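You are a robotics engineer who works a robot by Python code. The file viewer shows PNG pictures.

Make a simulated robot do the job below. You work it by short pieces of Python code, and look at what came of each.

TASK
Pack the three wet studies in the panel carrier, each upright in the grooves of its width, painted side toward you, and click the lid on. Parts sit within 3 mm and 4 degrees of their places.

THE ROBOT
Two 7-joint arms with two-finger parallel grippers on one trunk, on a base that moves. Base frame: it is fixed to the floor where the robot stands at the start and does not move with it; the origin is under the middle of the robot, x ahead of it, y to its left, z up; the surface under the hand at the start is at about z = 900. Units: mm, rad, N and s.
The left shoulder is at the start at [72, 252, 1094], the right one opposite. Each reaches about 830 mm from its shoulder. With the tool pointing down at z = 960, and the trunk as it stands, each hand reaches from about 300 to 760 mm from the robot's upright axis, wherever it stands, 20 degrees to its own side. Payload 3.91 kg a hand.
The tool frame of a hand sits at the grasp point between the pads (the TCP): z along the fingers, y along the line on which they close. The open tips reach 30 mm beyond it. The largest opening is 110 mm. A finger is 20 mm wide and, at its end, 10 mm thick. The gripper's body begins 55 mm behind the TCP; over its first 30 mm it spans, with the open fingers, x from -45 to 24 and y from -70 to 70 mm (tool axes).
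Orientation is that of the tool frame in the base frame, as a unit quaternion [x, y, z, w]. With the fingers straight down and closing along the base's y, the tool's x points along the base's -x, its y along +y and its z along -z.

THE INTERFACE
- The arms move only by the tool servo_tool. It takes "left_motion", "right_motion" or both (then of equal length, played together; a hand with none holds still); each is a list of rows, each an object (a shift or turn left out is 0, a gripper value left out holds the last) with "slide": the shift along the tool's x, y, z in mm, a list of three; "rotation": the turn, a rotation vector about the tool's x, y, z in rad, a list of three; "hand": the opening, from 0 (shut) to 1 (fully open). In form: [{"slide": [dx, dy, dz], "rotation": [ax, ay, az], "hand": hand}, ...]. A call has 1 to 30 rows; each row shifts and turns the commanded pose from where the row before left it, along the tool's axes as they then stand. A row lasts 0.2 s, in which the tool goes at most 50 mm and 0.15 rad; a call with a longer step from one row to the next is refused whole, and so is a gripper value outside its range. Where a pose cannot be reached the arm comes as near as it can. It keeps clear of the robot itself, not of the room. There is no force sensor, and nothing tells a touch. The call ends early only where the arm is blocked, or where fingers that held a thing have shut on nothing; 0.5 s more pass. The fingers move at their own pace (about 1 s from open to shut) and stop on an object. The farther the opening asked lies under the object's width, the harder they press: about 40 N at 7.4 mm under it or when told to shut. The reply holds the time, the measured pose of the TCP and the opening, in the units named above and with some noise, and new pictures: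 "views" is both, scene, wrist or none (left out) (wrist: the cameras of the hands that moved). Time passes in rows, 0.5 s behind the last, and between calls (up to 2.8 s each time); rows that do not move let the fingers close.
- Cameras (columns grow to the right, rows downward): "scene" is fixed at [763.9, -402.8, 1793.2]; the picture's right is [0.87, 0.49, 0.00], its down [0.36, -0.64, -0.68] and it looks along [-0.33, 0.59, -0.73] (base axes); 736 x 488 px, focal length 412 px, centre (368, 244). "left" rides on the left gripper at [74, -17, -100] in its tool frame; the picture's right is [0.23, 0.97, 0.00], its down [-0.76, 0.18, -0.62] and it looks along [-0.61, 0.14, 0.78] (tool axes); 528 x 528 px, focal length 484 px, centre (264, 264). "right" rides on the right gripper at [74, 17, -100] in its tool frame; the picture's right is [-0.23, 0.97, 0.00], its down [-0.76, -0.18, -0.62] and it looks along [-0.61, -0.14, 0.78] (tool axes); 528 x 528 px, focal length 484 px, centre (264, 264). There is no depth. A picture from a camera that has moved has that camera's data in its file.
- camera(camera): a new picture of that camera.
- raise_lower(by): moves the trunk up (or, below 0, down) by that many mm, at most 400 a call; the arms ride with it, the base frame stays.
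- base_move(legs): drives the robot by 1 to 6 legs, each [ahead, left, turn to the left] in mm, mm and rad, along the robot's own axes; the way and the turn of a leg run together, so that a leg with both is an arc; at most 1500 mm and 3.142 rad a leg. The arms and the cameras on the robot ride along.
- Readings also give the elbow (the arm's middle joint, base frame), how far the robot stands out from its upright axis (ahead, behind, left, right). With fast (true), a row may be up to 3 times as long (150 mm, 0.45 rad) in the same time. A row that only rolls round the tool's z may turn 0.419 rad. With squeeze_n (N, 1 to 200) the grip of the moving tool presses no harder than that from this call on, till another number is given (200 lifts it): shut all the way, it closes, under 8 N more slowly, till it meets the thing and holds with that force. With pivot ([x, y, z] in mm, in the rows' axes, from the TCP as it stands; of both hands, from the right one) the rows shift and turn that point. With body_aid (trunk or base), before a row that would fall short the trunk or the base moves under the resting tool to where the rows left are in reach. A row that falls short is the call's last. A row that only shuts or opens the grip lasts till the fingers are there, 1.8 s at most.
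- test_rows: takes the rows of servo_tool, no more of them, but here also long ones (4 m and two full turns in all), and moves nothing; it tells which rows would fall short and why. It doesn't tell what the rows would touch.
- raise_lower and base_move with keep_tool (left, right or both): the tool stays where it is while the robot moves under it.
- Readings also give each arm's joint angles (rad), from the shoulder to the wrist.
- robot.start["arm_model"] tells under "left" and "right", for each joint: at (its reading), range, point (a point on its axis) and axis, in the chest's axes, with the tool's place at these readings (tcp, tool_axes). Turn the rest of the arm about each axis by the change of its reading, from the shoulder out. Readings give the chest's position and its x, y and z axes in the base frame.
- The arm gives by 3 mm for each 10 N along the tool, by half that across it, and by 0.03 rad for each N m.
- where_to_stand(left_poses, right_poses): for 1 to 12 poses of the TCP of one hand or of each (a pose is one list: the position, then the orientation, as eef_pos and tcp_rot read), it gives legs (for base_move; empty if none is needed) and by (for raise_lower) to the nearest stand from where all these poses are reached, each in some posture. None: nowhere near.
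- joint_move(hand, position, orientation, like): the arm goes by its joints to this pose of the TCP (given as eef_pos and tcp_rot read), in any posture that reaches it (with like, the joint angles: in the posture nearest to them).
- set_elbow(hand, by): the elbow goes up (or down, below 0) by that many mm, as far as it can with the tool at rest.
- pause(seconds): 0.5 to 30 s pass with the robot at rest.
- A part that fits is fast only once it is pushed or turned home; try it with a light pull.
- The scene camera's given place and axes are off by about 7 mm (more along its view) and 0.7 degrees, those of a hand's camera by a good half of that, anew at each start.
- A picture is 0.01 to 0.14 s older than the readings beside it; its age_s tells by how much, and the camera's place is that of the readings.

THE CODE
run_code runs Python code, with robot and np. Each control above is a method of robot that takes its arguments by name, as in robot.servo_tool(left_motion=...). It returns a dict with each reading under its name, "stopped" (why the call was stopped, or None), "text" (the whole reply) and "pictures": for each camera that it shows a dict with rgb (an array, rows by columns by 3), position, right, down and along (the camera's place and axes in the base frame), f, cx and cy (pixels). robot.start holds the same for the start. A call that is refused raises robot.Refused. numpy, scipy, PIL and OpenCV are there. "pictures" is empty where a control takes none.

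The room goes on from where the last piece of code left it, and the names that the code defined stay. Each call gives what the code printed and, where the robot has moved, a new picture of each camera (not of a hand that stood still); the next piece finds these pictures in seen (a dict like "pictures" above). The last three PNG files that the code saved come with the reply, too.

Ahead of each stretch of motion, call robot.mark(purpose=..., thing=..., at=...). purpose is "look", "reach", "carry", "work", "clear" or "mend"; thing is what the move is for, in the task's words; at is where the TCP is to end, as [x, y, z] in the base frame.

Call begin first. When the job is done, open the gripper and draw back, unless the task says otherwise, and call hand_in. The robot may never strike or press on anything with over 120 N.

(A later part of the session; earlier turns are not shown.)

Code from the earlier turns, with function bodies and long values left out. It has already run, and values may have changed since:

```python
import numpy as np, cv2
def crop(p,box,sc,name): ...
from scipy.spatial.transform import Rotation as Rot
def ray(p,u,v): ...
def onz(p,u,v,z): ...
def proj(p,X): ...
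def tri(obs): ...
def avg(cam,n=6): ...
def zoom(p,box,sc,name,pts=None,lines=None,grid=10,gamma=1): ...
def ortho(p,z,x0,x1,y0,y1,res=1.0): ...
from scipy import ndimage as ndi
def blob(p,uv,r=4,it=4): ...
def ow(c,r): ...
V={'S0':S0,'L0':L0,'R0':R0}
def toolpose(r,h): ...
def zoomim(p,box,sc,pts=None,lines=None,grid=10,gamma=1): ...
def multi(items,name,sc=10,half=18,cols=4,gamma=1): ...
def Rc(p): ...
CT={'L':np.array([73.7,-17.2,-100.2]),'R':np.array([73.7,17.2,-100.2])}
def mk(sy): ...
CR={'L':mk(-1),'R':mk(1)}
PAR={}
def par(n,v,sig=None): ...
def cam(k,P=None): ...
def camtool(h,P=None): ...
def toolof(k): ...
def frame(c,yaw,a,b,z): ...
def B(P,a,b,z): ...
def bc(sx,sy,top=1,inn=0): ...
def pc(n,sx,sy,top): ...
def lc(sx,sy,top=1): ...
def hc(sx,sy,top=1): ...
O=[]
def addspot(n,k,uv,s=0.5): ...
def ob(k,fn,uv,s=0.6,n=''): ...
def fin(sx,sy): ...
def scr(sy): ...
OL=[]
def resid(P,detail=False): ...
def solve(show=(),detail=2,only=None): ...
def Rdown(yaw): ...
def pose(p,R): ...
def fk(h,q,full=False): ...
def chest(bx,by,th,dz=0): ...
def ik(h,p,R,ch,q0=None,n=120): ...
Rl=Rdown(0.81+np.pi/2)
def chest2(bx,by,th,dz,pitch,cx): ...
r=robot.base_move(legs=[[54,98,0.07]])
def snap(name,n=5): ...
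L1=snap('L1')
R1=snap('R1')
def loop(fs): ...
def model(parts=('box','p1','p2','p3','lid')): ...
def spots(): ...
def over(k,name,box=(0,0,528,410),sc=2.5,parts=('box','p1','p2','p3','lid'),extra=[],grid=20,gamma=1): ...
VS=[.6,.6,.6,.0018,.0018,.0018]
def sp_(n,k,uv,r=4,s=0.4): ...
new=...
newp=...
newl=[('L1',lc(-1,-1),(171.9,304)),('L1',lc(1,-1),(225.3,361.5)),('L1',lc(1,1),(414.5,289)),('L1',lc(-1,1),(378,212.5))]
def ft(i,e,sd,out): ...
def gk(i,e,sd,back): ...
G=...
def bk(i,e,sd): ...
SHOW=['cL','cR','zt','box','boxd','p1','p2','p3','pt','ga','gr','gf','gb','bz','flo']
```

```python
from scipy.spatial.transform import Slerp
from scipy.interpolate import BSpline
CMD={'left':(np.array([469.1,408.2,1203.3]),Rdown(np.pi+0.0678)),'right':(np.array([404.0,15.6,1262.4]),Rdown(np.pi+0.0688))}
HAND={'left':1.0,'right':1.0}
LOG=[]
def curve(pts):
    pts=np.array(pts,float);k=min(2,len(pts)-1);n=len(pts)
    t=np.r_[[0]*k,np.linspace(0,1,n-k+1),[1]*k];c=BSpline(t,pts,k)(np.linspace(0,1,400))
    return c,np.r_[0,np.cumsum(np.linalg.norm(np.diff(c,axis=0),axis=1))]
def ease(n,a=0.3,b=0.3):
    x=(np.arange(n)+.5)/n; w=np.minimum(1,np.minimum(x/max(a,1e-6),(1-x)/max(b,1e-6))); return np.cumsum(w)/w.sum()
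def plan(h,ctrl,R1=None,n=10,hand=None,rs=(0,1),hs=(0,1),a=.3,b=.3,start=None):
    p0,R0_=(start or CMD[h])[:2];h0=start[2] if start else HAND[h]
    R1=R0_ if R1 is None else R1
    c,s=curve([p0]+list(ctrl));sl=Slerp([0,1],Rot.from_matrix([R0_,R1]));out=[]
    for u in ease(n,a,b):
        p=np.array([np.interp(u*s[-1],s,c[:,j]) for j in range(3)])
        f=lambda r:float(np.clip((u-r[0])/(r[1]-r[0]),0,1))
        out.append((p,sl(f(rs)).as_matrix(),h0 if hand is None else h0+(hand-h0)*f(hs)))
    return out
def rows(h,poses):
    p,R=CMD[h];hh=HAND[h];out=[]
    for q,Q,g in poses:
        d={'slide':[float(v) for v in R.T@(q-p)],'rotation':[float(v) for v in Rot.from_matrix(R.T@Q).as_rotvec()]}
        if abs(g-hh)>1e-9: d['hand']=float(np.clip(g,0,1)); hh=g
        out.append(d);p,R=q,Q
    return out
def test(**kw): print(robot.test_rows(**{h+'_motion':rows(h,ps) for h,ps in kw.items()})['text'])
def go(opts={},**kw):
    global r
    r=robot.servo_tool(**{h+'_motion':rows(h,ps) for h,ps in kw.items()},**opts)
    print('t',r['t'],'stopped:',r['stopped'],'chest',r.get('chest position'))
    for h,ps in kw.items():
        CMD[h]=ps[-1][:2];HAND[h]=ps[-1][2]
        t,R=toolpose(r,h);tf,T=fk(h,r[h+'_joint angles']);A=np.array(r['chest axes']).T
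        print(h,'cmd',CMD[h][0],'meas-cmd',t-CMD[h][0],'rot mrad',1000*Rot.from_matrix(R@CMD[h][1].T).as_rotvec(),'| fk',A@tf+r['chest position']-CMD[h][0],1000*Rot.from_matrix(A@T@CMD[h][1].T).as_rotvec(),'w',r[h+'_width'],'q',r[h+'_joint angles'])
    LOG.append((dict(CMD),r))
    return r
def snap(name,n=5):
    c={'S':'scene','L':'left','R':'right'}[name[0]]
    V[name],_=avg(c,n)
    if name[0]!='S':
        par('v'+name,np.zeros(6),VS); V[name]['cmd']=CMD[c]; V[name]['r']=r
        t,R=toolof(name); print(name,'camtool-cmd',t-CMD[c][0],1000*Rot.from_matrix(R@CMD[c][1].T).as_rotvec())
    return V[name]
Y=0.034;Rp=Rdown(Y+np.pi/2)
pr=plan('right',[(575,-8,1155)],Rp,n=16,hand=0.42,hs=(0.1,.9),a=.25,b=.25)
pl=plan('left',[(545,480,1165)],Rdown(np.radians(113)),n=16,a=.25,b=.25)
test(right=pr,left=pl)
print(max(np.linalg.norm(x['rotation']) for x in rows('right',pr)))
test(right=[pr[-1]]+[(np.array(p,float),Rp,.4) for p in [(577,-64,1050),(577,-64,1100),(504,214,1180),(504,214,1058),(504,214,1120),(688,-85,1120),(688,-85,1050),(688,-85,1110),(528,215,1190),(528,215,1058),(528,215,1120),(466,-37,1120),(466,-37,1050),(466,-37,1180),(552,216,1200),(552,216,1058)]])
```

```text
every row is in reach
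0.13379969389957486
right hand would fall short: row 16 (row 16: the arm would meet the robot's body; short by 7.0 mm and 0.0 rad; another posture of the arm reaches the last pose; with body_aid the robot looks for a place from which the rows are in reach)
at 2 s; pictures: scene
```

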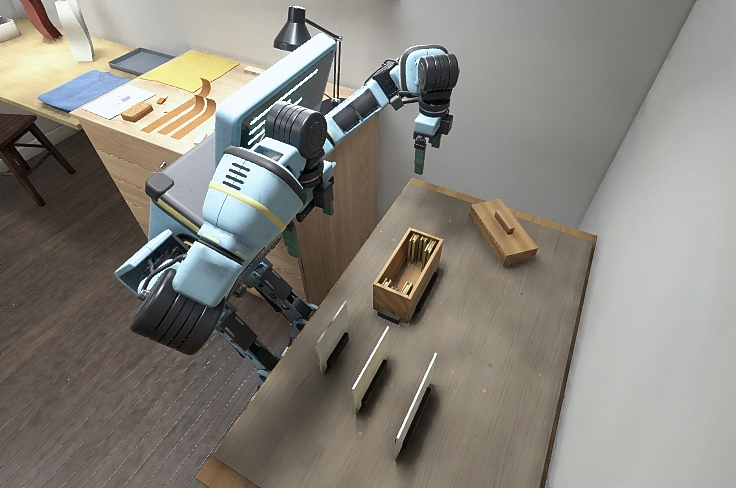

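```python
for last in [(552,216,1185),(552,216,1172),(556,220,1172),(560,225,1168)]:
    test(right=[pr[-1]]+[(np.array(p,float),Rp,.4) for p in [(577,-64,1050),(577,-64,1100),(504,214,1180),(504,214,1058),(504,214,1120),(688,-85,1120),(688,-85,1050),(688,-85,1110),(528,215,1180),(528,215,1058),(528,215,1120),(466,-37,1120),(466,-37,1050),(466,-37,1150),last,(552,216,1058)]])
test(left=[pl[-1]]+[(np.array(p,float),R,.4) for p,R in [((683,505,1060),Rl),((683,505,990),Rl),((680,500,1080),Rl),((528,215,1190),Rp),((528,215,1090),Rp)]],right=[pr[-1]]*6)
```

```text
every row is in reach
every row is in reach
right hand would fall short: row 16 (row 16: the arm would meet the robot's body; short by 3.0 mm and 0.0 rad; another posture of the arm reaches the last pose; with body_aid the robot looks for a place from which the rows are in reach)
right hand would fall short: row 16 (row 16: the arm would meet the robot's body; short by 9.0 mm and 0.0 rad; another posture of the arm reaches the last pose; with body_aid the robot looks for a place from which the rows are in reach)
every row is in reach
at 2 s; pictures: scene
```

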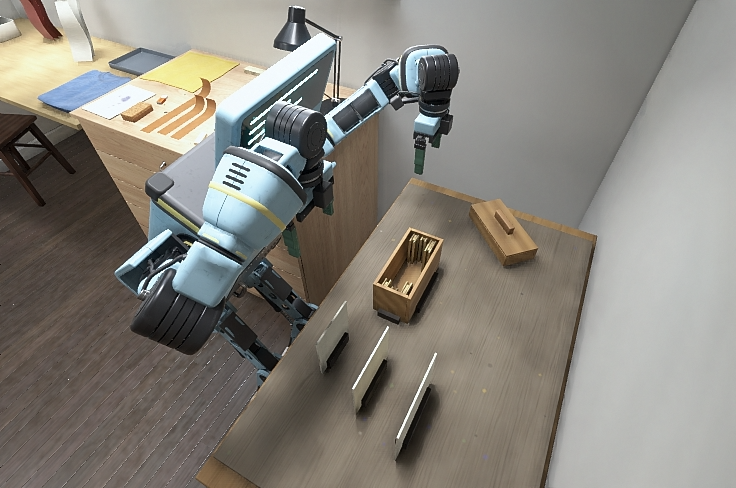

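```python
robot.mark(purpose='reach',thing='middle-sized wet study (blue); left hand makes room toward the lid',at=[577,-64,1050])
go(right=pr,left=pl)
L2=snap('L2');R2=snap('R2')
over('L2','a.png');over('R2','b.png')
```

```text
t 5.5 stopped: None chest [103.7, 104.9, 1105.7]
right cmd [ 575.   -8. 1155.] meas-cmd [ 1.2 -2.6 -0.6] rot mrad [-1.34 -4.27 -2.89] | fk [ 0.02 -1.2   0.6 ] [-0.92 -3.04 -2.35] w 45.7 q [2.724, 0.473, -1.749, 1.44, -1.037, 1.758, -0.567]
left cmd [ 545.  480. 1165.] meas-cmd [ 1.4 -0.5 -0.5] rot mrad [-5.    3.31  2.79] | fk [ 0.46 -0.5   1.18] [-3.15 -0.71  0.88] w 109.9 q [2.608, 0.848, -1.548, 1.407, 1.862, -2.018, -0.606]
L2 camtool-cmd [ 1.69 -0.11 -0.97] [-2.37  0.42  3.25]
R2 camtool-cmd [ 1.16 -0.81 -0.6 ] [ 0.68 -3.62 -4.31]
at 5 s; pictures: scene, right, left, a.png, b.png
```

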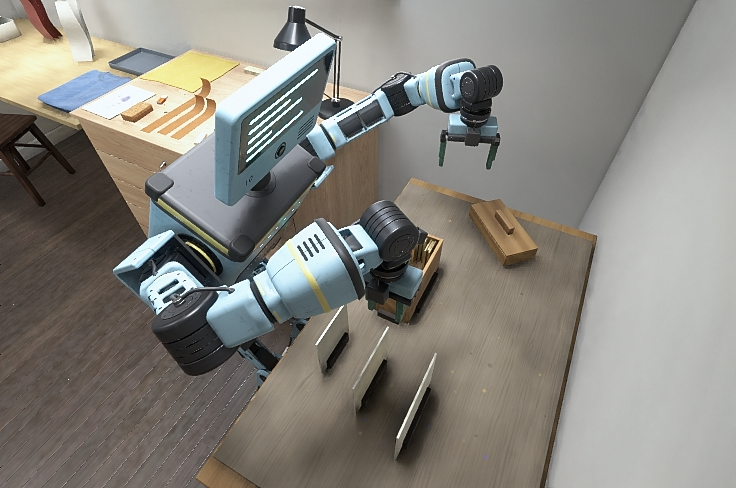

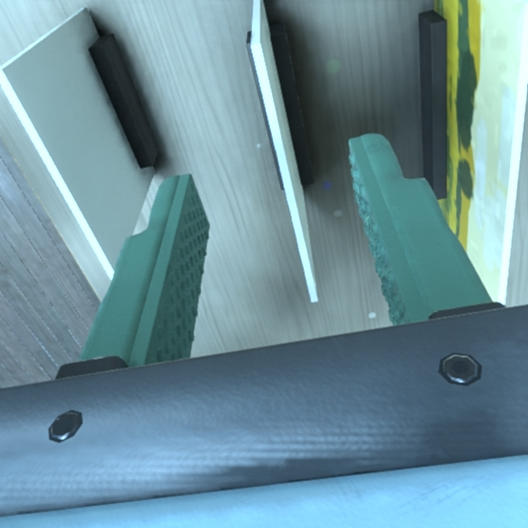

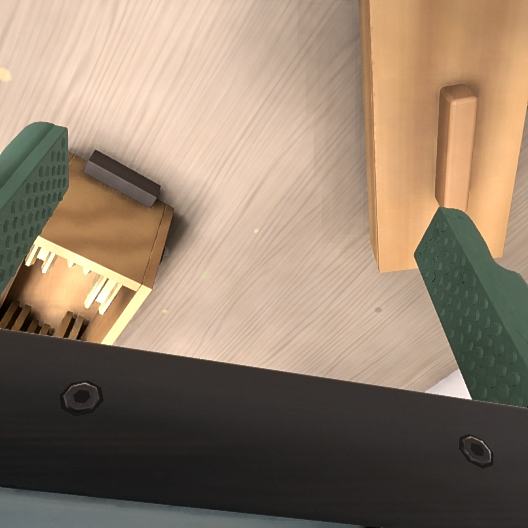

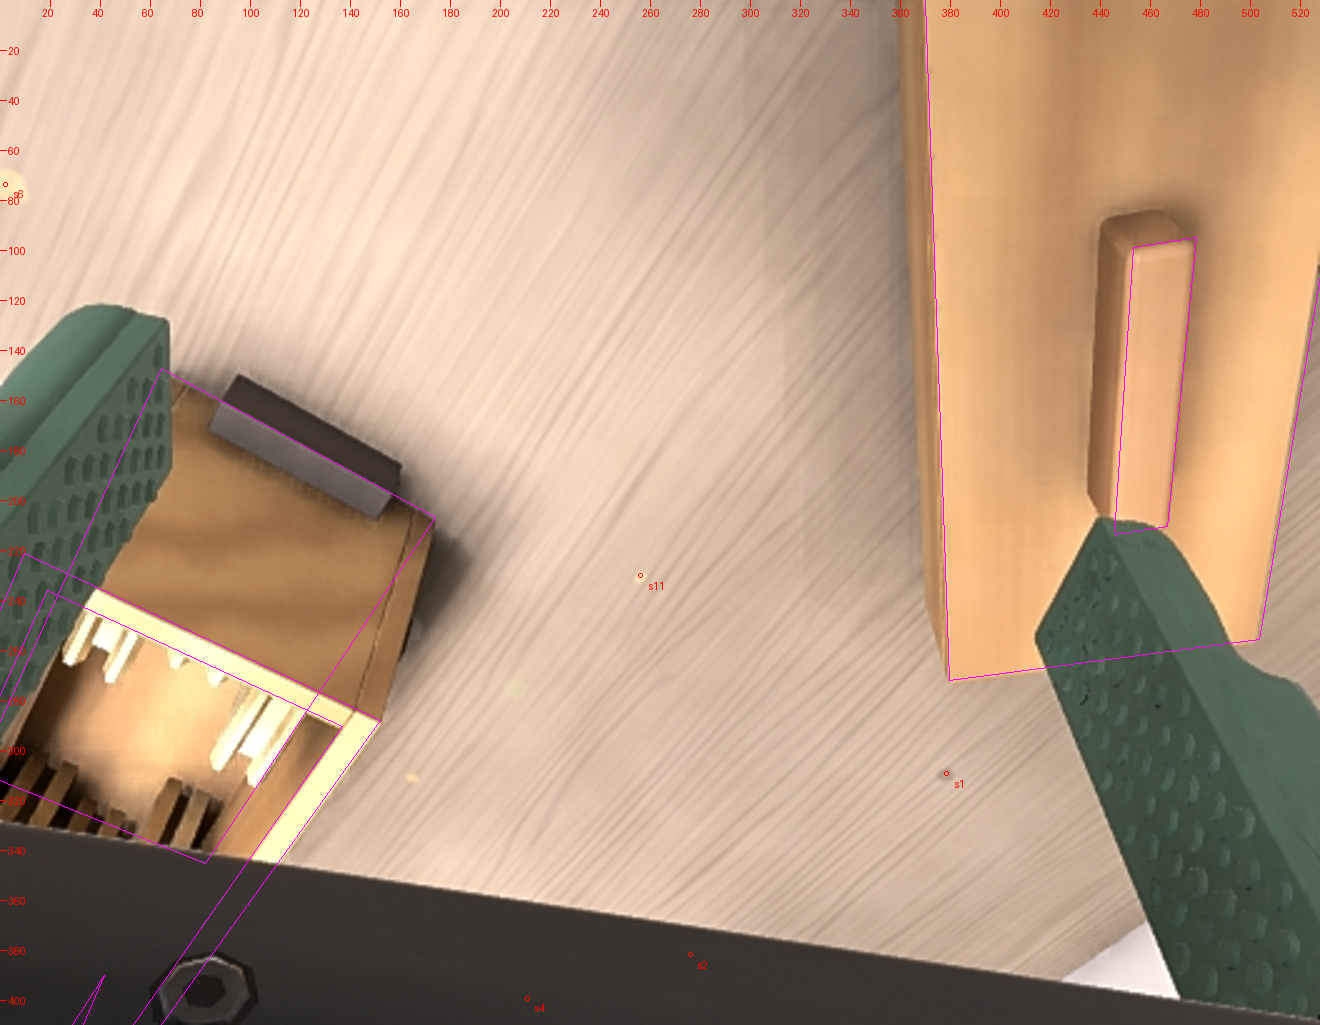

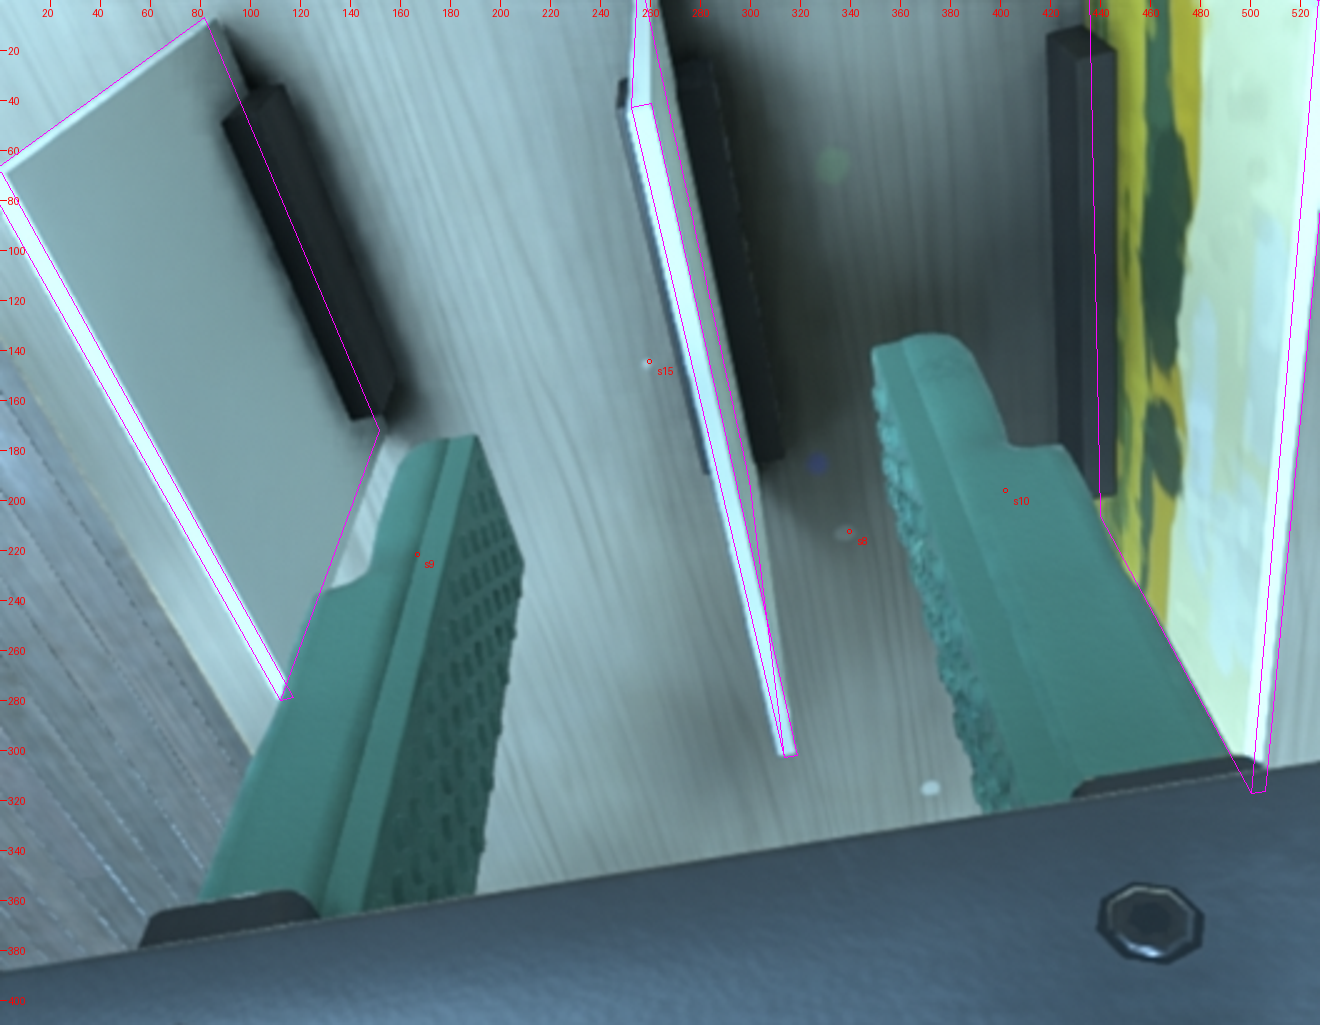

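```python
multi([(R2,255,43),(R2,315,300),(R2,10,70),(R2,83,12),(R2,112,275),(R2,152,170),(L2,145,288),(L2,172,208),(L2,380,270),(L2,502,255),(L2,38,265),(L2,95,306)],'a.png',sc=11,half=15,cols=4,gamma=1.5)
ct=camtool('R')
def onplane(p,u,v,X0,N):
    o,d=ray(p,u,v);return o+d*((np.array(X0)-o)@N)/(d@np.array(N))
print([onplane(ct,*uv,(8,0,0),np.array([1,0,0])) for uv in [(348.5,139),(385,137),(403,178),(424,179),(446,212),(490,300)]])
```

```text
[array([ 8.  , 23.57, 32.97]), array([ 8.  , 33.35, 29.34]), array([ 8.  , 33.07,  5.75]), array([ 8.  , 37.48,  3.42]), array([  8.  ,  38.31, -11.4 ]), array([  8.  ,  37.7 , -38.82])]
at 5 s; pictures: a.png
```

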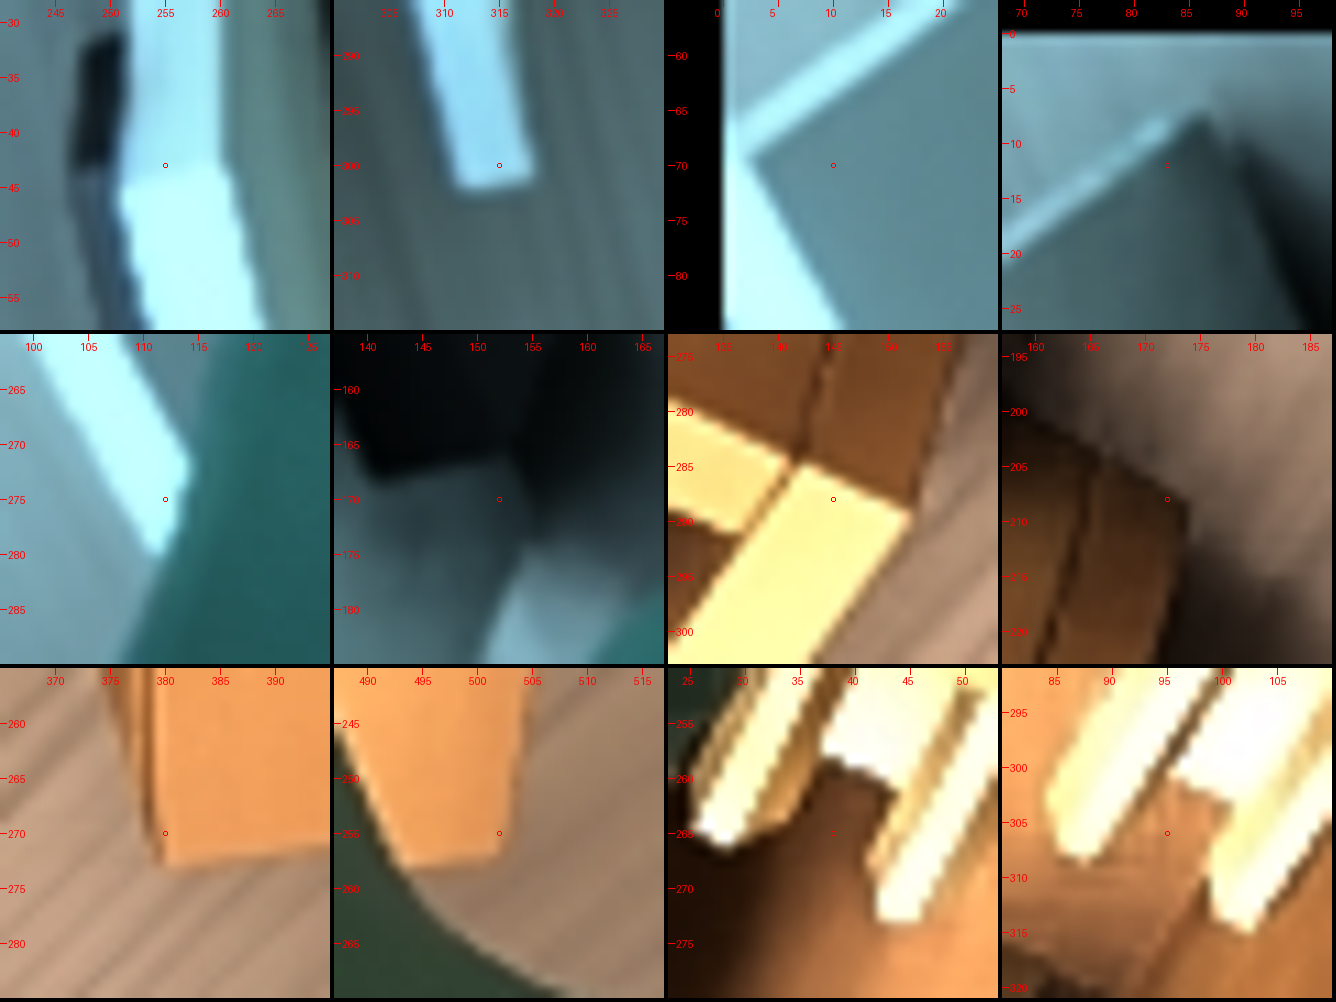

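```python
par('lean',[0,0,0],1.5)
# rebuild panel point functions with lean
def pc(n,sx,sy,top): return lambda P:frame(P[n],P[n][2],sx*P['pt'][0]+(1-top)*P['lean'][int(n[1])-1],sy*P[n][3],P['zt'][0]+top*P[n][4])
for i,o in enumerate(O):
    if o[4]=='pan':
        d=dict(zip(o[1].__code__.co_freevars,[c.cell_contents for c in o[1].__closure__]))
        O[i]=(o[0],pc(d['n'],d['sx'],d['sy'],d['top']),*o[2:])
for k,f,uv in [('R2',pc('p2',-1,1,1),(250.7,44.7)),('R2',pc('p2',1,1,1),(260.2,42.5)),('R2',pc('p2',-1,-1,1),(311.3,302.5)),('R2',pc('p2',1,-1,1),(318.3,301.5)),
 ('R2',pc('p1',1,1,1),(2.5,69.3)),('R2',pc('p1',1,1,0),(86.5,7.5)),('R2',pc('p1',-1,-1,1),(111,280.5)),('R2',pc('p1',1,-1,0),(155,172))]: ob(k,f,uv,0.5,'pan')
for k,f,uv in [('L2',bc(1,1),(152.3,289.2)),('L2',bc(1,1,1,1),(136.8,291.2)),('L2',bc(1,1,0),(174,208.3)),('L2',ft(0,1,-1,1),(25,264.8)),('L2',ft(0,1,-1,0),(29,266.8)),('L2',ft(0,1,1,0),(41.5,272.5)),('L2',ft(0,1,1,1),(45.5,273.8)),('L2',ft(2,1,-1,1),(84.7,307.3)),('L2',ft(2,1,-1,0),(88.3,309)),('L2',ft(2,1,1,0),(98.8,313.8)),('L2',ft(2,1,1,1),(102.5,315.3))]: ob(k,f,uv,0.5,'box')
OL.append(('L2',bk(0,1,-1),bk(0,1,1),np.array([(40.5,259.3)]),0.5,'block'));OL.append(('L2',bk(2,1,-1),bk(2,1,1),np.array([(98,302)]),0.5,'block'))
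ob('L2',lc(-1,-1),(379.6,273),.5,'lid');ob('L2',lc(1,-1),(502.3,257),.5,'lid')
par('op2',[23],.3)
for sx,sy,uv in [(1,1,(348.3,138.8)),(1,-1,(190.5,173.8)),(-1,-1,(209.7,225))]: ob('tR',(lambda P,sx=sx,sy=sy:np.array([sx*P['fin'][0],sy*P['op2'][0],P['fin'][2]])),uv,1,'grip')
for n,k,uv,rr in [('s11','L2',(256,231),5),('s1','L2',(378,309.5),5),('s15','R2',(258.5,145.5),4),('s8','R2',(338,213),6),('s16','R2',(372,315),6),('s16','R0',(173.3,280.3),5),('s17','R2',(327,185.5),7),('s17','S0',(364.7,419.3),3),('s18','R2',(333,66),10),('s18','S0',(391.5,385.3),3)]: sp_(n,k,uv,rr)
# fuse the other pose readings of each view as priors
def fuse(k):
    p=V[k];h={'L':'left','R':'right'}[k[0]];rr=p['r'];ds=[np.zeros(6)]
    tf,T=fk(h,rr[h+'_joint angles']);A=np.array(rr['chest axes']).T
    for t,R in [toolpose(rr,h),(A@tf+rr['chest position'],A@T)]:
        Rk=Rc(p);ds.append(np.r_[Rk.T@(t+R@CT[k[0]]-p['position']),Rot.from_matrix(Rk.T@R@CR[k[0]]).as_rotvec()])
    par('v'+k,np.mean(ds,0),[.5,.5,.5,.0012,.0012,.0012])
fuse('L2');fuse('R2')
solve(SHOW+['lean','vR2','vL2','fin','lid','lidd'])
def truetool(k):
    c=cam(k);ct=camtool(k[0]);R=Rc(c)@Rc(ct).T;return c['position']-R@ct['position'],R
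t,R=truetool('R2');print(t-CMD['right'][0],1000*Rot.from_matrix(R@CMD['right'][1].T).as_rotvec())
```

```text
cost 43.199708383555674 434 148
cL [ 1.774 -0.883  2.64   0.005  0.002  0.002] +- [0.25  0.633 0.98  0.002 0.002 0.001]
cR [-3.637  2.163  2.496  0.001  0.002  0.002] +- [0.224 0.626 0.977 0.002 0.001 0.001]
zt [911.142] +- [1.313]
box [526.977 214.605   0.033] +- [0.452 0.39  0.002]
boxd [ 47.71  104.639 103.967   7.761] +- [0.143 0.211 0.486 0.132]
p1 [465.306 -37.801   0.029  60.04  129.682] +- [0.468 0.473 0.003 0.171 0.599]
p2 [575.853 -64.018   0.03   75.055 129.889] +- [0.477 0.53  0.002 0.22  0.506]
p3 [686.024 -85.608   0.039  90.363 129.171] +- [0.89  0.693 0.005 0.39  0.793]
pt [2.021] +- [0.099]
ga [-23.899   0.084  24.004] +- [0.178 0.21  0.218]
gr [68.662 83.685 53.61 ] +- [0.21  0.213 0.232]
gf [ 4.316  6.94  95.87  95.696] +- [0.093 0.09  0.532 0.529]
gb [ 2.927  8.232 90.681] +- [0.245 0.181 0.703]
bz [93.599] +- [0.61]
flo [7.727] +- [0.727]
lean [-0.309  0.123  0.574] +- [0.31  0.441 0.903]
vR2 [-0.412  0.456 -0.31  -0.     0.001 -0.   ] +- [0.435 0.427 0.473 0.001 0.001 0.001]
vL2 [-0.308  0.181 -0.667 -0.    -0.001  0.   ] +- [0.443 0.435 0.439 0.001 0.001 0.001]
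fin [ 9.471 55.182 29.565] +- [0.113 0.253 0.933]
lid [682.573 503.119   0.808] +- [0.938 0.74  0.003]
lidd [ 47.674 104.238  50.559] +- [0.259 0.384 0.812]
[ 0.85 -0.95 -0.05] [ 0.19 -4.23 -3.34]
at 5 s; pictures: none, as the robot has not moved
```

```python
CMD['right']=truetool('R2');CMD['left']=truetool('L2')
p=PAR['p2'];Rg=Rdown(0.031+np.pi/2);g=np.array([p[0],p[1],1051.0])
robot.mark(purpose='reach',thing='middle-sized wet study (blue)',at=g.tolist())
go(right=plan('right',[g+[0,0,50],g],Rg,n=8,hand=0.27,a=.3,b=.5,hs=(0,.8)))
R3=snap('R3');fuse('R3');over('R3','a.png')
```

```text
t 7.5 stopped: None chest [103.6, 104.6, 1103.2]
right cmd [ 575.85  -64.02 1051.  ] meas-cmd [ 0.05 -0.98  1.3 ] rot mrad [-0.    0.    2.94] | fk [-1.29 -0.99 -0.83] [-0.35  1.3   2.66] w 29.9 q [2.627, 0.677, -1.857, 1.7, -1.161, 1.58, -0.571]
R3 camtool-cmd [-1.27  1.18 -1.25] [2.07 0.49 3.25]
at 7 s; pictures: scene, right, a.png
```

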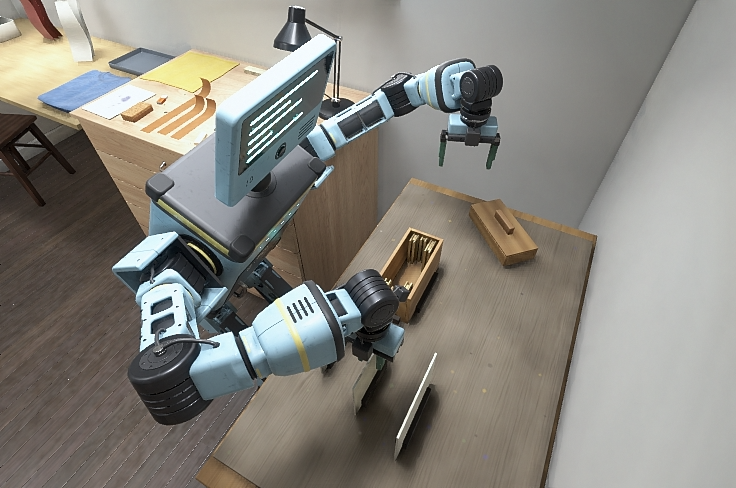

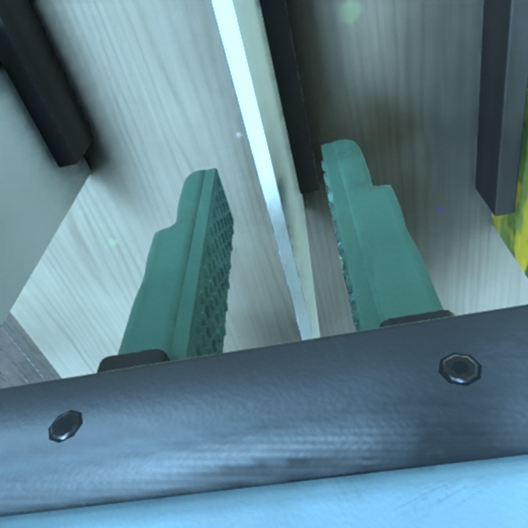

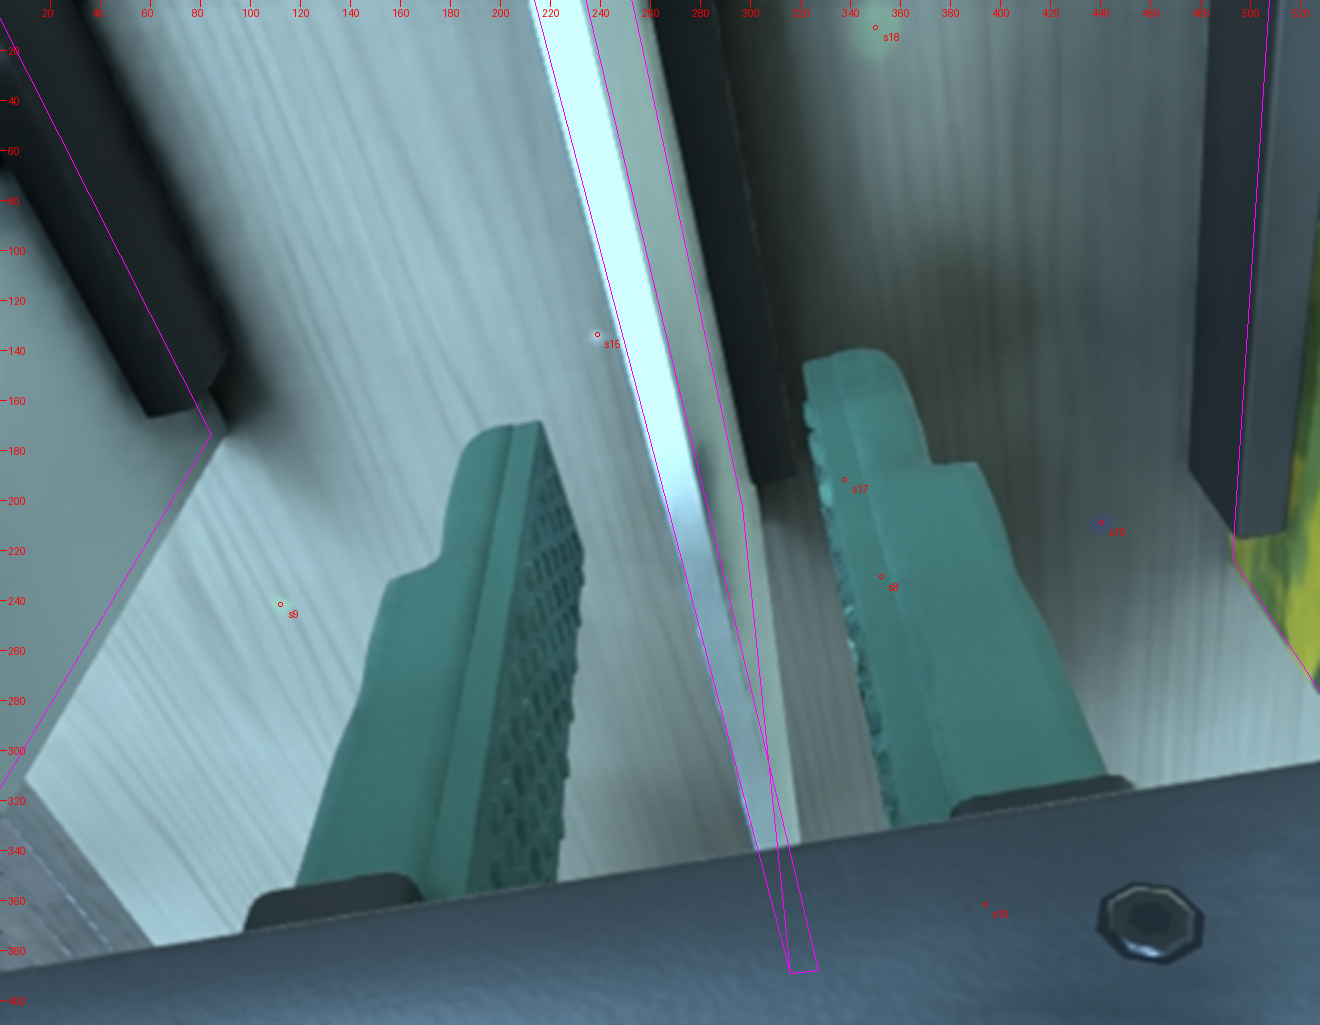

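```python
def edge(p,a,b,n=6,w=4,pol=0,ch=None,seg=3):
    a=np.array(a,float);b=np.array(b,float);d=(b-a)/np.linalg.norm(b-a);nn=np.array([d[1],-d[0]]);im=p['rgb'].astype(float);out=[]
    ts=np.arange(-w-2,w+2.01,.25)
    for u in np.linspace(0,1,n):
        c=a+(b-a)*u;Q=c+ts[:,None,None]*nn+np.arange(-seg,seg+1)[None,:,None]*d-.5
        pr=np.stack([ndi.map_coordinates(im[...,j],[Q[...,1],Q[...,0]],order=1,mode='nearest').mean(1) for j in range(3)],1)
        gr=ndi.gaussian_filter1d(pr,2,axis=0,order=1,mode='nearest')
        g=np.linalg.norm(gr,axis=1) if pol==0 else pol*gr.sum(1)
        i=np.argmax(np.where(np.abs(ts)<=w,g,-1));sl=slice(i-5,i+6);ww=np.clip(g[sl]-.5*g[i],0,None)
        if g[i]>0.5: out.append(c+nn*(ts[sl]@ww)/ww.sum())
    return np.array(out)
def oe(k,fa,fb,t0,t1,n=5,w=3,pol=0,s=0.7,name='edge'):
    c=cam(k);A,B_=fa(PAR),fb(PAR);a=proj(c,A+(B_-A)*t0);b=proj(c,A+(B_-A)*t1)
    e=edge(V[k],a,b,n,w,pol);d=(b-a)/np.linalg.norm(b-a)
    print(k,name,(e-a)@np.array([d[1],-d[0]]));OL.append((k,fa,fb,e,s,name))
for n,k,uv,rr in [('s15','R3',(238.5,134),5),('s9','R3',(112,241.5),6),('s10','R3',(440,209.5),7)]: sp_(n,k,uv,rr)
oe('R3',pc('p2',-1,1,1),pc('p2',-1,-1,1),.15,.8,w=4,pol=1);oe('R3',pc('p2',1,1,1),pc('p2',1,-1,1),.15,.4,w=4,pol=-1)
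ob('R3',pc('p1',1,-1,0),(91,172),.7,'pan');ob('R3',pc('p3',-1,-1,0),(492,224),.8,'pan')
oe('R3',pc('p1',1,-1,0),pc('p1',1,-1,1),.1,.5);oe('R3',pc('p2',1,-1,0),pc('p2',1,-1,1),.2,.7)
solve(['cR','zt','box','p1','p2','p3','pt','lean'])
t,R=truetool('R3');print(t-CMD['right'][0],1000*Rot.from_matrix(R@CMD['right'][1].T).as_rotvec())
for sy in (1,-1):
    for top in (1,0): print(R.T@(pc('p2',0,sy,top)(PAR)-t))
```

```text
R3 edge [-2.56 -2.16 -1.66 -1.41 -1.12]
R3 edge [-2.02 -1.94 -1.81 -1.75 -1.72]
R3 edge [-0.41 -0.48 -0.4  -0.54 -0.57]
R3 edge [-0.39 -0.48 -0.46 -0.51 -0.51]
cost 44.77343967568596 470 154
cR [-3.583  2.147  2.383  0.001  0.002  0.002] +- [0.215 0.623 0.962 0.001 0.001 0.001]
zt [911.234] +- [1.237]
box [526.904 214.554   0.033] +- [0.417 0.374 0.002]
p1 [465.142 -37.79    0.028  60.    129.768] +- [0.396 0.404 0.003 0.154 0.539]
p2 [575.686 -64.065   0.031  75.067 129.915] +- [0.366 0.46  0.002 0.207 0.461]
p3 [685.876 -85.689   0.039  90.379 129.17 ] +- [0.803 0.615 0.005 0.363 0.766]
pt [2.04] +- [0.046]
lean [-0.341  0.216  0.42 ] +- [0.285 0.319 0.772]
[-0.61 -0.21 -0.31] [0.62 0.87 3.04]
[75.21  0.69  9.59]
[ 75.12   1.02 139.51]
[-74.93   0.23   9.5 ]
[-75.01   0.56 139.41]
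at 7 s; pictures: none, as the robot has not moved
```

```python
def grip(h,w,**o): return go(o,**{h:[(CMD[h][0],CMD[h][1],w)]})
grip('right',0.0)
print(r['text'])
if 1<r['right_width']<6:
    g=CMD['right'][0]
    tgt=B(PAR,PAR['ga'][0],0,0)+[0.6,0.2,0];tgt[2]=1153.5
    Rb=Rdown(PAR['box'][2]-0.003+np.pi/2)
    ps=plan('right',[g+[0,0,55],g+[0,0,135],np.r_[tgt[:2],1195],tgt],Rb,n=18,a=.3,b=.4)
    print(np.array([q[0] for q in ps]))
    robot.mark(purpose='carry',thing='middle-sized wet study (blue) to the near grooves of the panel carrier',at=[tgt[0],tgt[1],1058.5])
    go(right=ps)
    R4=snap('R4');fuse('R4');L4=snap('L4');fuse('L4');S4=snap('S4')
    over('R4','a.png',parts=('box',));zoom(L4,(0,200,170,350),7,'b.png')
```

```text
t 8.0 stopped: None chest [103.6, 104.6, 1103.2]
right cmd [ 575.85  -64.02 1051.  ] meas-cmd [ 0.15 -0.98  1.3 ] rot mrad [-0.    0.    2.94] | fk [-1.29 -0.99 -0.83] [-0.36  1.3   0.66] w 3.2 q [2.627, 0.677, -1.857, 1.7, -1.161, 1.58, -0.569]
t: 8.0
left_eef_pos: [546.5, 479.4, 1164.5]
left_tcp_rot: [0.551, 0.835, -0.003, 0.0]
left_width: 109.9
left_joint angles: [2.611, 0.848, -1.548, 1.405, 1.864, -2.019, -0.604]
left_elbow: [300.5, 598.9, 1210.7]
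right_eef_pos: [576.0, -65.0, 1052.3]
right_tcp_rot: [0.695, 0.719, 0.0, 0.0]
right_width: 3.2
right_joint angles: [2.627, 0.677, -1.857, 1.7, -1.161, 1.58, -0.569]
right_elbow: [393.5, -313.5, 1226.3]
right joints allow a turn about the tool's z of: [3.665, -2.443]
trunk travel left (down, up): [-359.0, 156.0]
robot x, y, heading: [48.9, 98.2, 0.069]
stands out: [590.0, 304.0, 548.0, 513.0]
chest position: [103.6, 104.6, 1103.2]
chest axes: [[0.8621, 0.0588, -0.5034], [-0.0681, 0.9977, 0.0], [0.5022, 0.0343, 0.8641]]
[[ 575.85  -64.02 1054.27]
 [ 575.85  -64.02 1064.07]
 [ 575.85  -64.02 1080.4 ]
 [ 575.85  -64.02 1103.26]
 [ 575.85  -64.02 1132.66]
 [ 573.33  -54.32 1164.65]
 [ 565.28  -23.34 1178.89]
 [ 556.57   10.18 1185.5 ]
 [ 547.74   44.15 1188.95]
 [ 538.88   78.26 1190.6 ]
 [ 530.01  112.4  1190.84]
 [ 522.01  143.18 1189.31]
 [ 515.29  169.03 1185.82]
 [ 509.94  189.63 1180.17]
 [ 506.14  204.26 1172.22]
 [ 504.16  211.88 1162.97]
 [ 503.65  213.84 1155.95]
 [ 503.62  213.97 1153.5 ]]
t 11.9 stopped: None chest [104.5, 104.3, 1104.4]
right cmd [ 503.62  213.97 1153.5 ] meas-cmd [-0.42 -0.37  0.3 ] rot mrad [-0.   -0.    3.99] | fk [-0.64 -0.05 -0.32] [0.27 0.98 4.14] w 2.8 q [2.749, -0.08, -1.696, 1.154, -0.906, 1.681, -0.307]
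R4 camtool-cmd [-1.84 -0.35 -0.91] [0.65 2.49 4.23]
L4 camtool-cmd [ 0.59  0.02 -0.65] [ 0.76 -0.59  2.05]
at 12 s; pictures: scene, right, a.png, b.png
```

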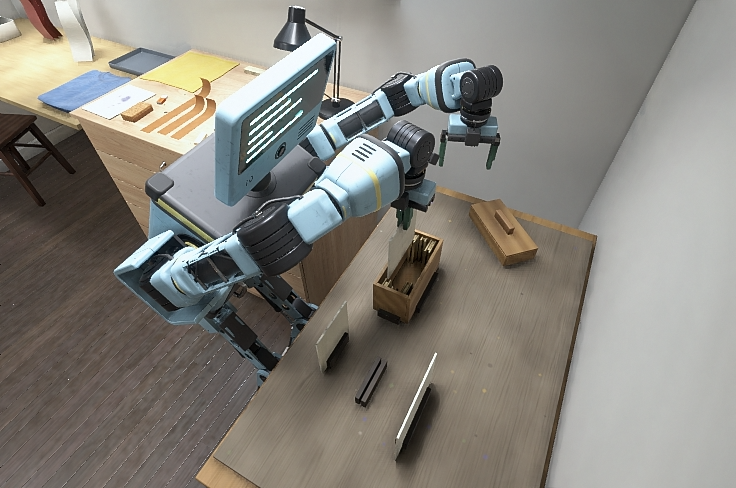

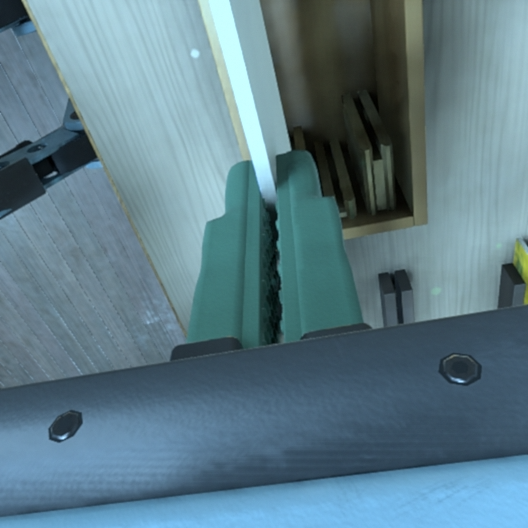

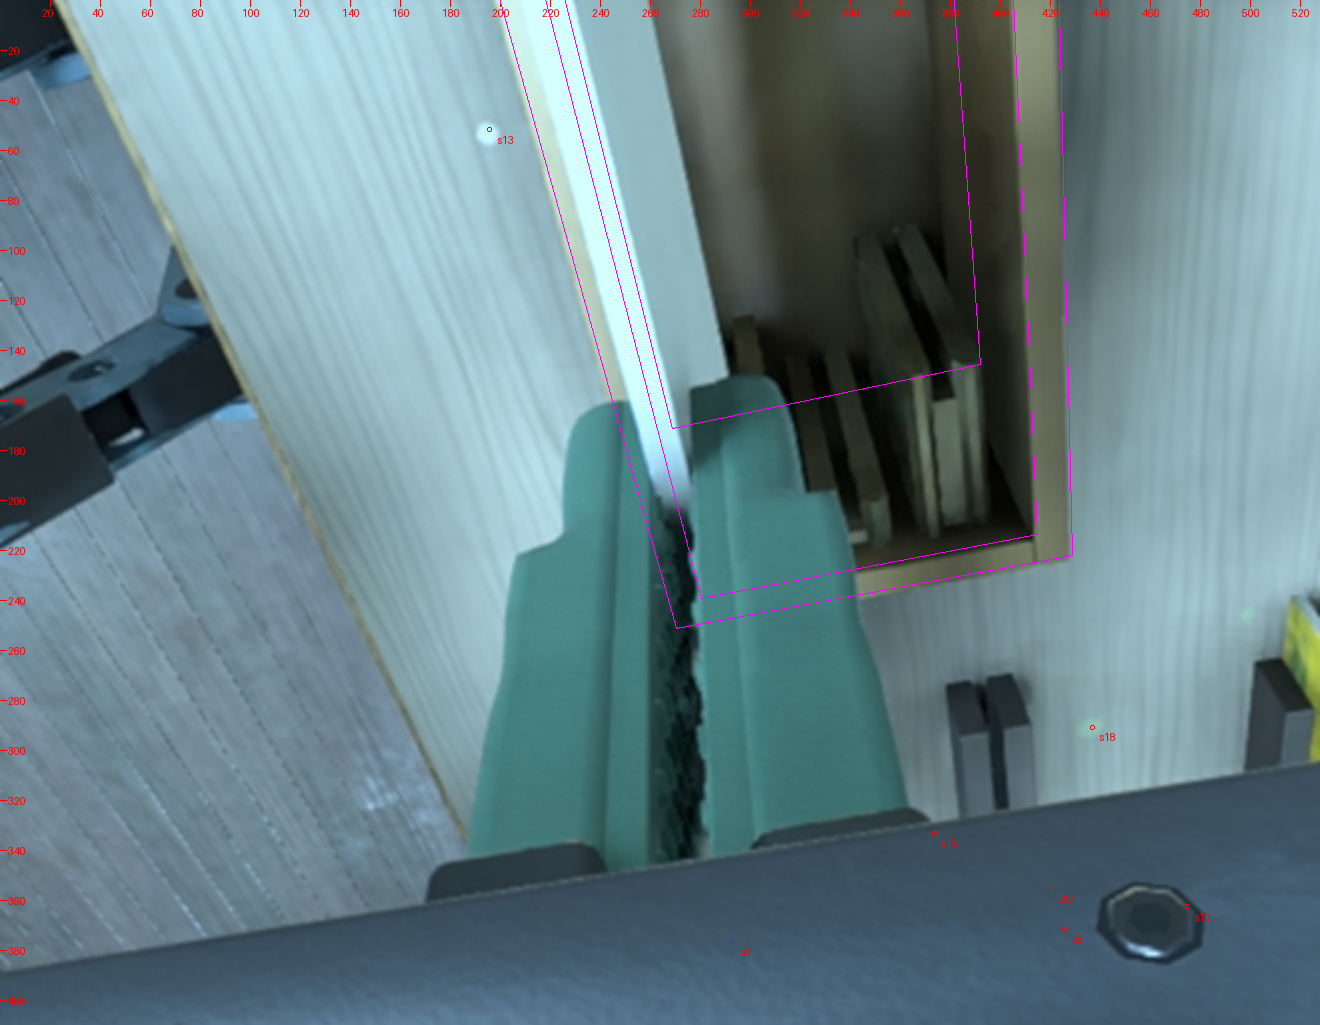

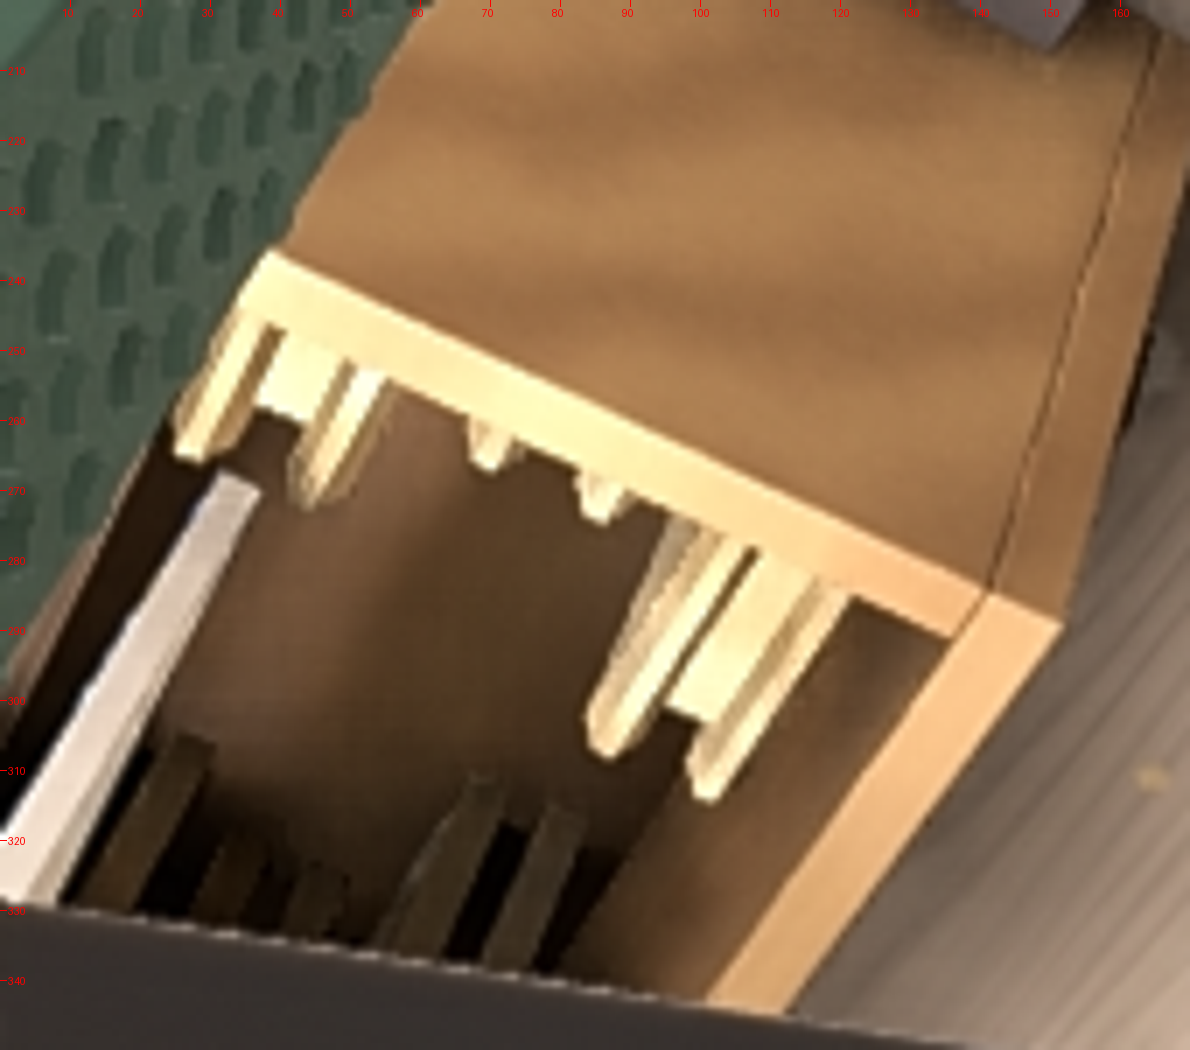

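```python
def ttool(k,P):
    c=cam(k,P);ct=camtool(k[0],P)
    M=lambda p:np.stack([p['right'],p['down'],p['along']],1)
    R=M(c)@M(ct).T;return c['position']-R@ct['position'],R
# held panel: tool-frame point; e=+1 left end, f=+1 back face, bot=1 bottom
def hp(n,e,f,bot): return lambda P:P['h'+n][:3]+Rot.from_rotvec(P['h'+n][3:]).apply([e*P[n][3],f*P['pt'][0],bot*129.9])
def hw(n,k,e,f,bot):
    g=hp(n,e,f,bot)
    def fn(P):
        t,R=ttool(k,P);return t+R@g(P)
    return fn
def inbox(X):
    c=PAR['box'];d=X-np.r_[c[:2],PAR['zt']];return Rot.from_euler('z',-c[2]).apply(d)
par('hp2',[0.1,0,9.5,0,0,0],[.35,.4,.4,.01,.002,.01])
V['tR']=R4
def oet(h,img,fa,fb,t0,t1,n=5,w=3,pol=0,s=.7,name='held'):
    c=camtool(h);A,B_=fa(PAR),fb(PAR);a=proj(c,A+(B_-A)*t0);b=proj(c,A+(B_-A)*t1)
    e=edge(img,a,b,n,w,pol);d=(b-a)/np.linalg.norm(b-a)
    print('t'+h,name,a,b,(e-a)@np.array([d[1],-d[0]]));OL.append(('t'+h,fa,fb,e,s,name))
def heldedges(n,img):
    hwid=PAR[n][3];T=lambda x:(hwid-x)/(2*hwid)
    oet('R',img,hp(n,1,1,0),hp(n,-1,1,0),T(52),T(20),pol=-1)
    oet('R',img,hp(n,1,-1,0),hp(n,-1,-1,0),T(52),T(15),pol=1)
    oet('R',img,hp(n,1,1,1),hp(n,-1,1,1),T(28),T(-32),pol=0,w=4)
heldedges('p2',R4)
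sp_('s13','R4',(195,53.5),7);sp_('s18','R4',(436,291),7)
oe('R4',bc(1,1),bc(1,-1),.42,.95,pol=1);oe('R4',bc(1,1,1,1),bc(1,-1,1,1),.42,.95,pol=1);oe('R4',bc(-1,1),bc(-1,-1),.38,.65,w=3)
oe('R4',bc(-1,-1),bc(1,-1),.55,.95,n=4);oe('R4',bc(-1,-1,1,1),bc(1,-1,1,1),.55,.95,n=4)
for k,f,uv in [('L4',bc(1,1),(151.7,289.2)),('L4',bc(1,1,1,1),(136,291.1)),('L4',ft(0,1,-1,1),(24.7,264.7)),('L4',ft(0,1,-1,0),(28.7,266.4)),('L4',ft(2,1,-1,1),(84.5,307)),('L4',ft(2,1,-1,0),(88,308.6)),('L4',ft(2,1,1,0),(98.6,313.3)),('L4',ft(2,1,1,1),(102.3,314.8))]: ob(k,f,uv,0.5,'box')
oe('L4',bc(-1,1),bc(1,1),.28,.9)
sp_('s11','L4',(256,231),5);sp_('s1','L4',(378,309.5),5)
print('pred',proj(cam('L4'),hw('p2','R4',1,-1,1)(PAR)),proj(cam('L4'),hw('p2','R4',1,1,1)(PAR)))
def report(n,k,i):
    for e in (1,-1):
        for bot in (1,0): print('end',e,'bot',bot,inbox(hw(n,k,e,0,bot)(PAR))-[PAR['ga'][i],e*PAR[n][3],0])
    t,R=truetool(k);print('tool-cmd',t-V[k]['cmd'][0],1000*Rot.from_matrix(R@V[k]['cmd'][1].T).as_rotvec())
solve(['cR','zt','box','boxd','hp2']);report('p2','R4',0)
print('pred',proj(cam('L4'),hw('p2','R4',1,-1,1)(PAR)),proj(cam('L4'),hw('p2','R4',1,1,1)(PAR)))
def heldloop(n,k): return [loop([hw(n,k,1,f,0),hw(n,k,1,f,1),hw(n,k,-1,f,1),hw(n,k,-1,f,0)]) for f in (1,-1)]
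def grooves(): return [[ft(i,e,sd,0)(PAR),ft(i,e,sd,1)(PAR)] for i in range(3) for e in (1,-1) for sd in (1,-1)]+[[bk(i,e,1)(PAR),bk(i,e,-1)(PAR)] for i in range(3) for e in (1,-1)]
over('L4','a.png',(0,230,120,340),9,parts=(),extra=heldloop('p2','R4')+grooves(),grid=10)
over('R4','b.png',(320,120,440,240),9,parts=(),extra=grooves(),grid=10,gamma=.6)
over('S4','c.png',(370,200,450,300),10,parts=('box',),extra=heldloop('p2','R4')[:1],grid=10)
```

```text
tR held [232.08  12.02] [267.2  153.27] [ 0.17  0.13 -0.03 -0.08 -0.2 ]
tR held [212.9   17.04] [255.84 174.6 ] [-0.25 -0.34 -0.16 -0.14  0.03]
tR held [260.99   7.03] [287.74 132.23] [-0.22 -0.23 -0.12 -0.19  0.  ]
R4 edge [ 0.97 -1.27 -1.47 -1.3 ]
R4 edge [-1.22 -1.63 -1.2  -1.26 -1.39]
R4 edge [-1.85 -1.74 -1.8  -1.84 -1.52]
R4 edge [-1.71 -1.59 -1.78 -1.83]
R4 edge [-1.93 -2.02 -2.07 -1.87]
L4 edge [-0.7  -0.7  -0.69 -0.74 -0.9 ]
pred [ 30.35 266.91] [ 36.49 269.62]
cost 53.46606685115077 554 172
R4 edge [-2.2   0.09  0.31  0.17]
cR [-3.652  2.056  2.246  0.001  0.002  0.001] +- [0.194 0.584 0.908 0.001 0.001 0.001]
zt [911.499] +- [1.149]
box [526.589 214.302   0.033] +- [0.314 0.34  0.001]
boxd [ 47.707 104.703 104.147   7.785] +- [0.107 0.183 0.376 0.105]
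hp2 [ 0.1   -0.017  9.485  0.     0.    -0.   ] +- [0.35  0.183 0.396 0.002 0.002 0.003]
end 1 bot 1 [ -0.17   0.79 102.01]
end 1 bot 0 [ -0.03   0.75 231.91]
end -1 bot 1 [  0.14   0.79 101.96]
end -1 bot 0 [  0.27   0.75 231.86]
tool-cmd [-0.7   0.2  -0.63] [0.3  0.65 4.29]
pred [ 31.54 266.51] [ 37.69 269.23]
at 12 s; pictures: a.png, b.png, c.png
```

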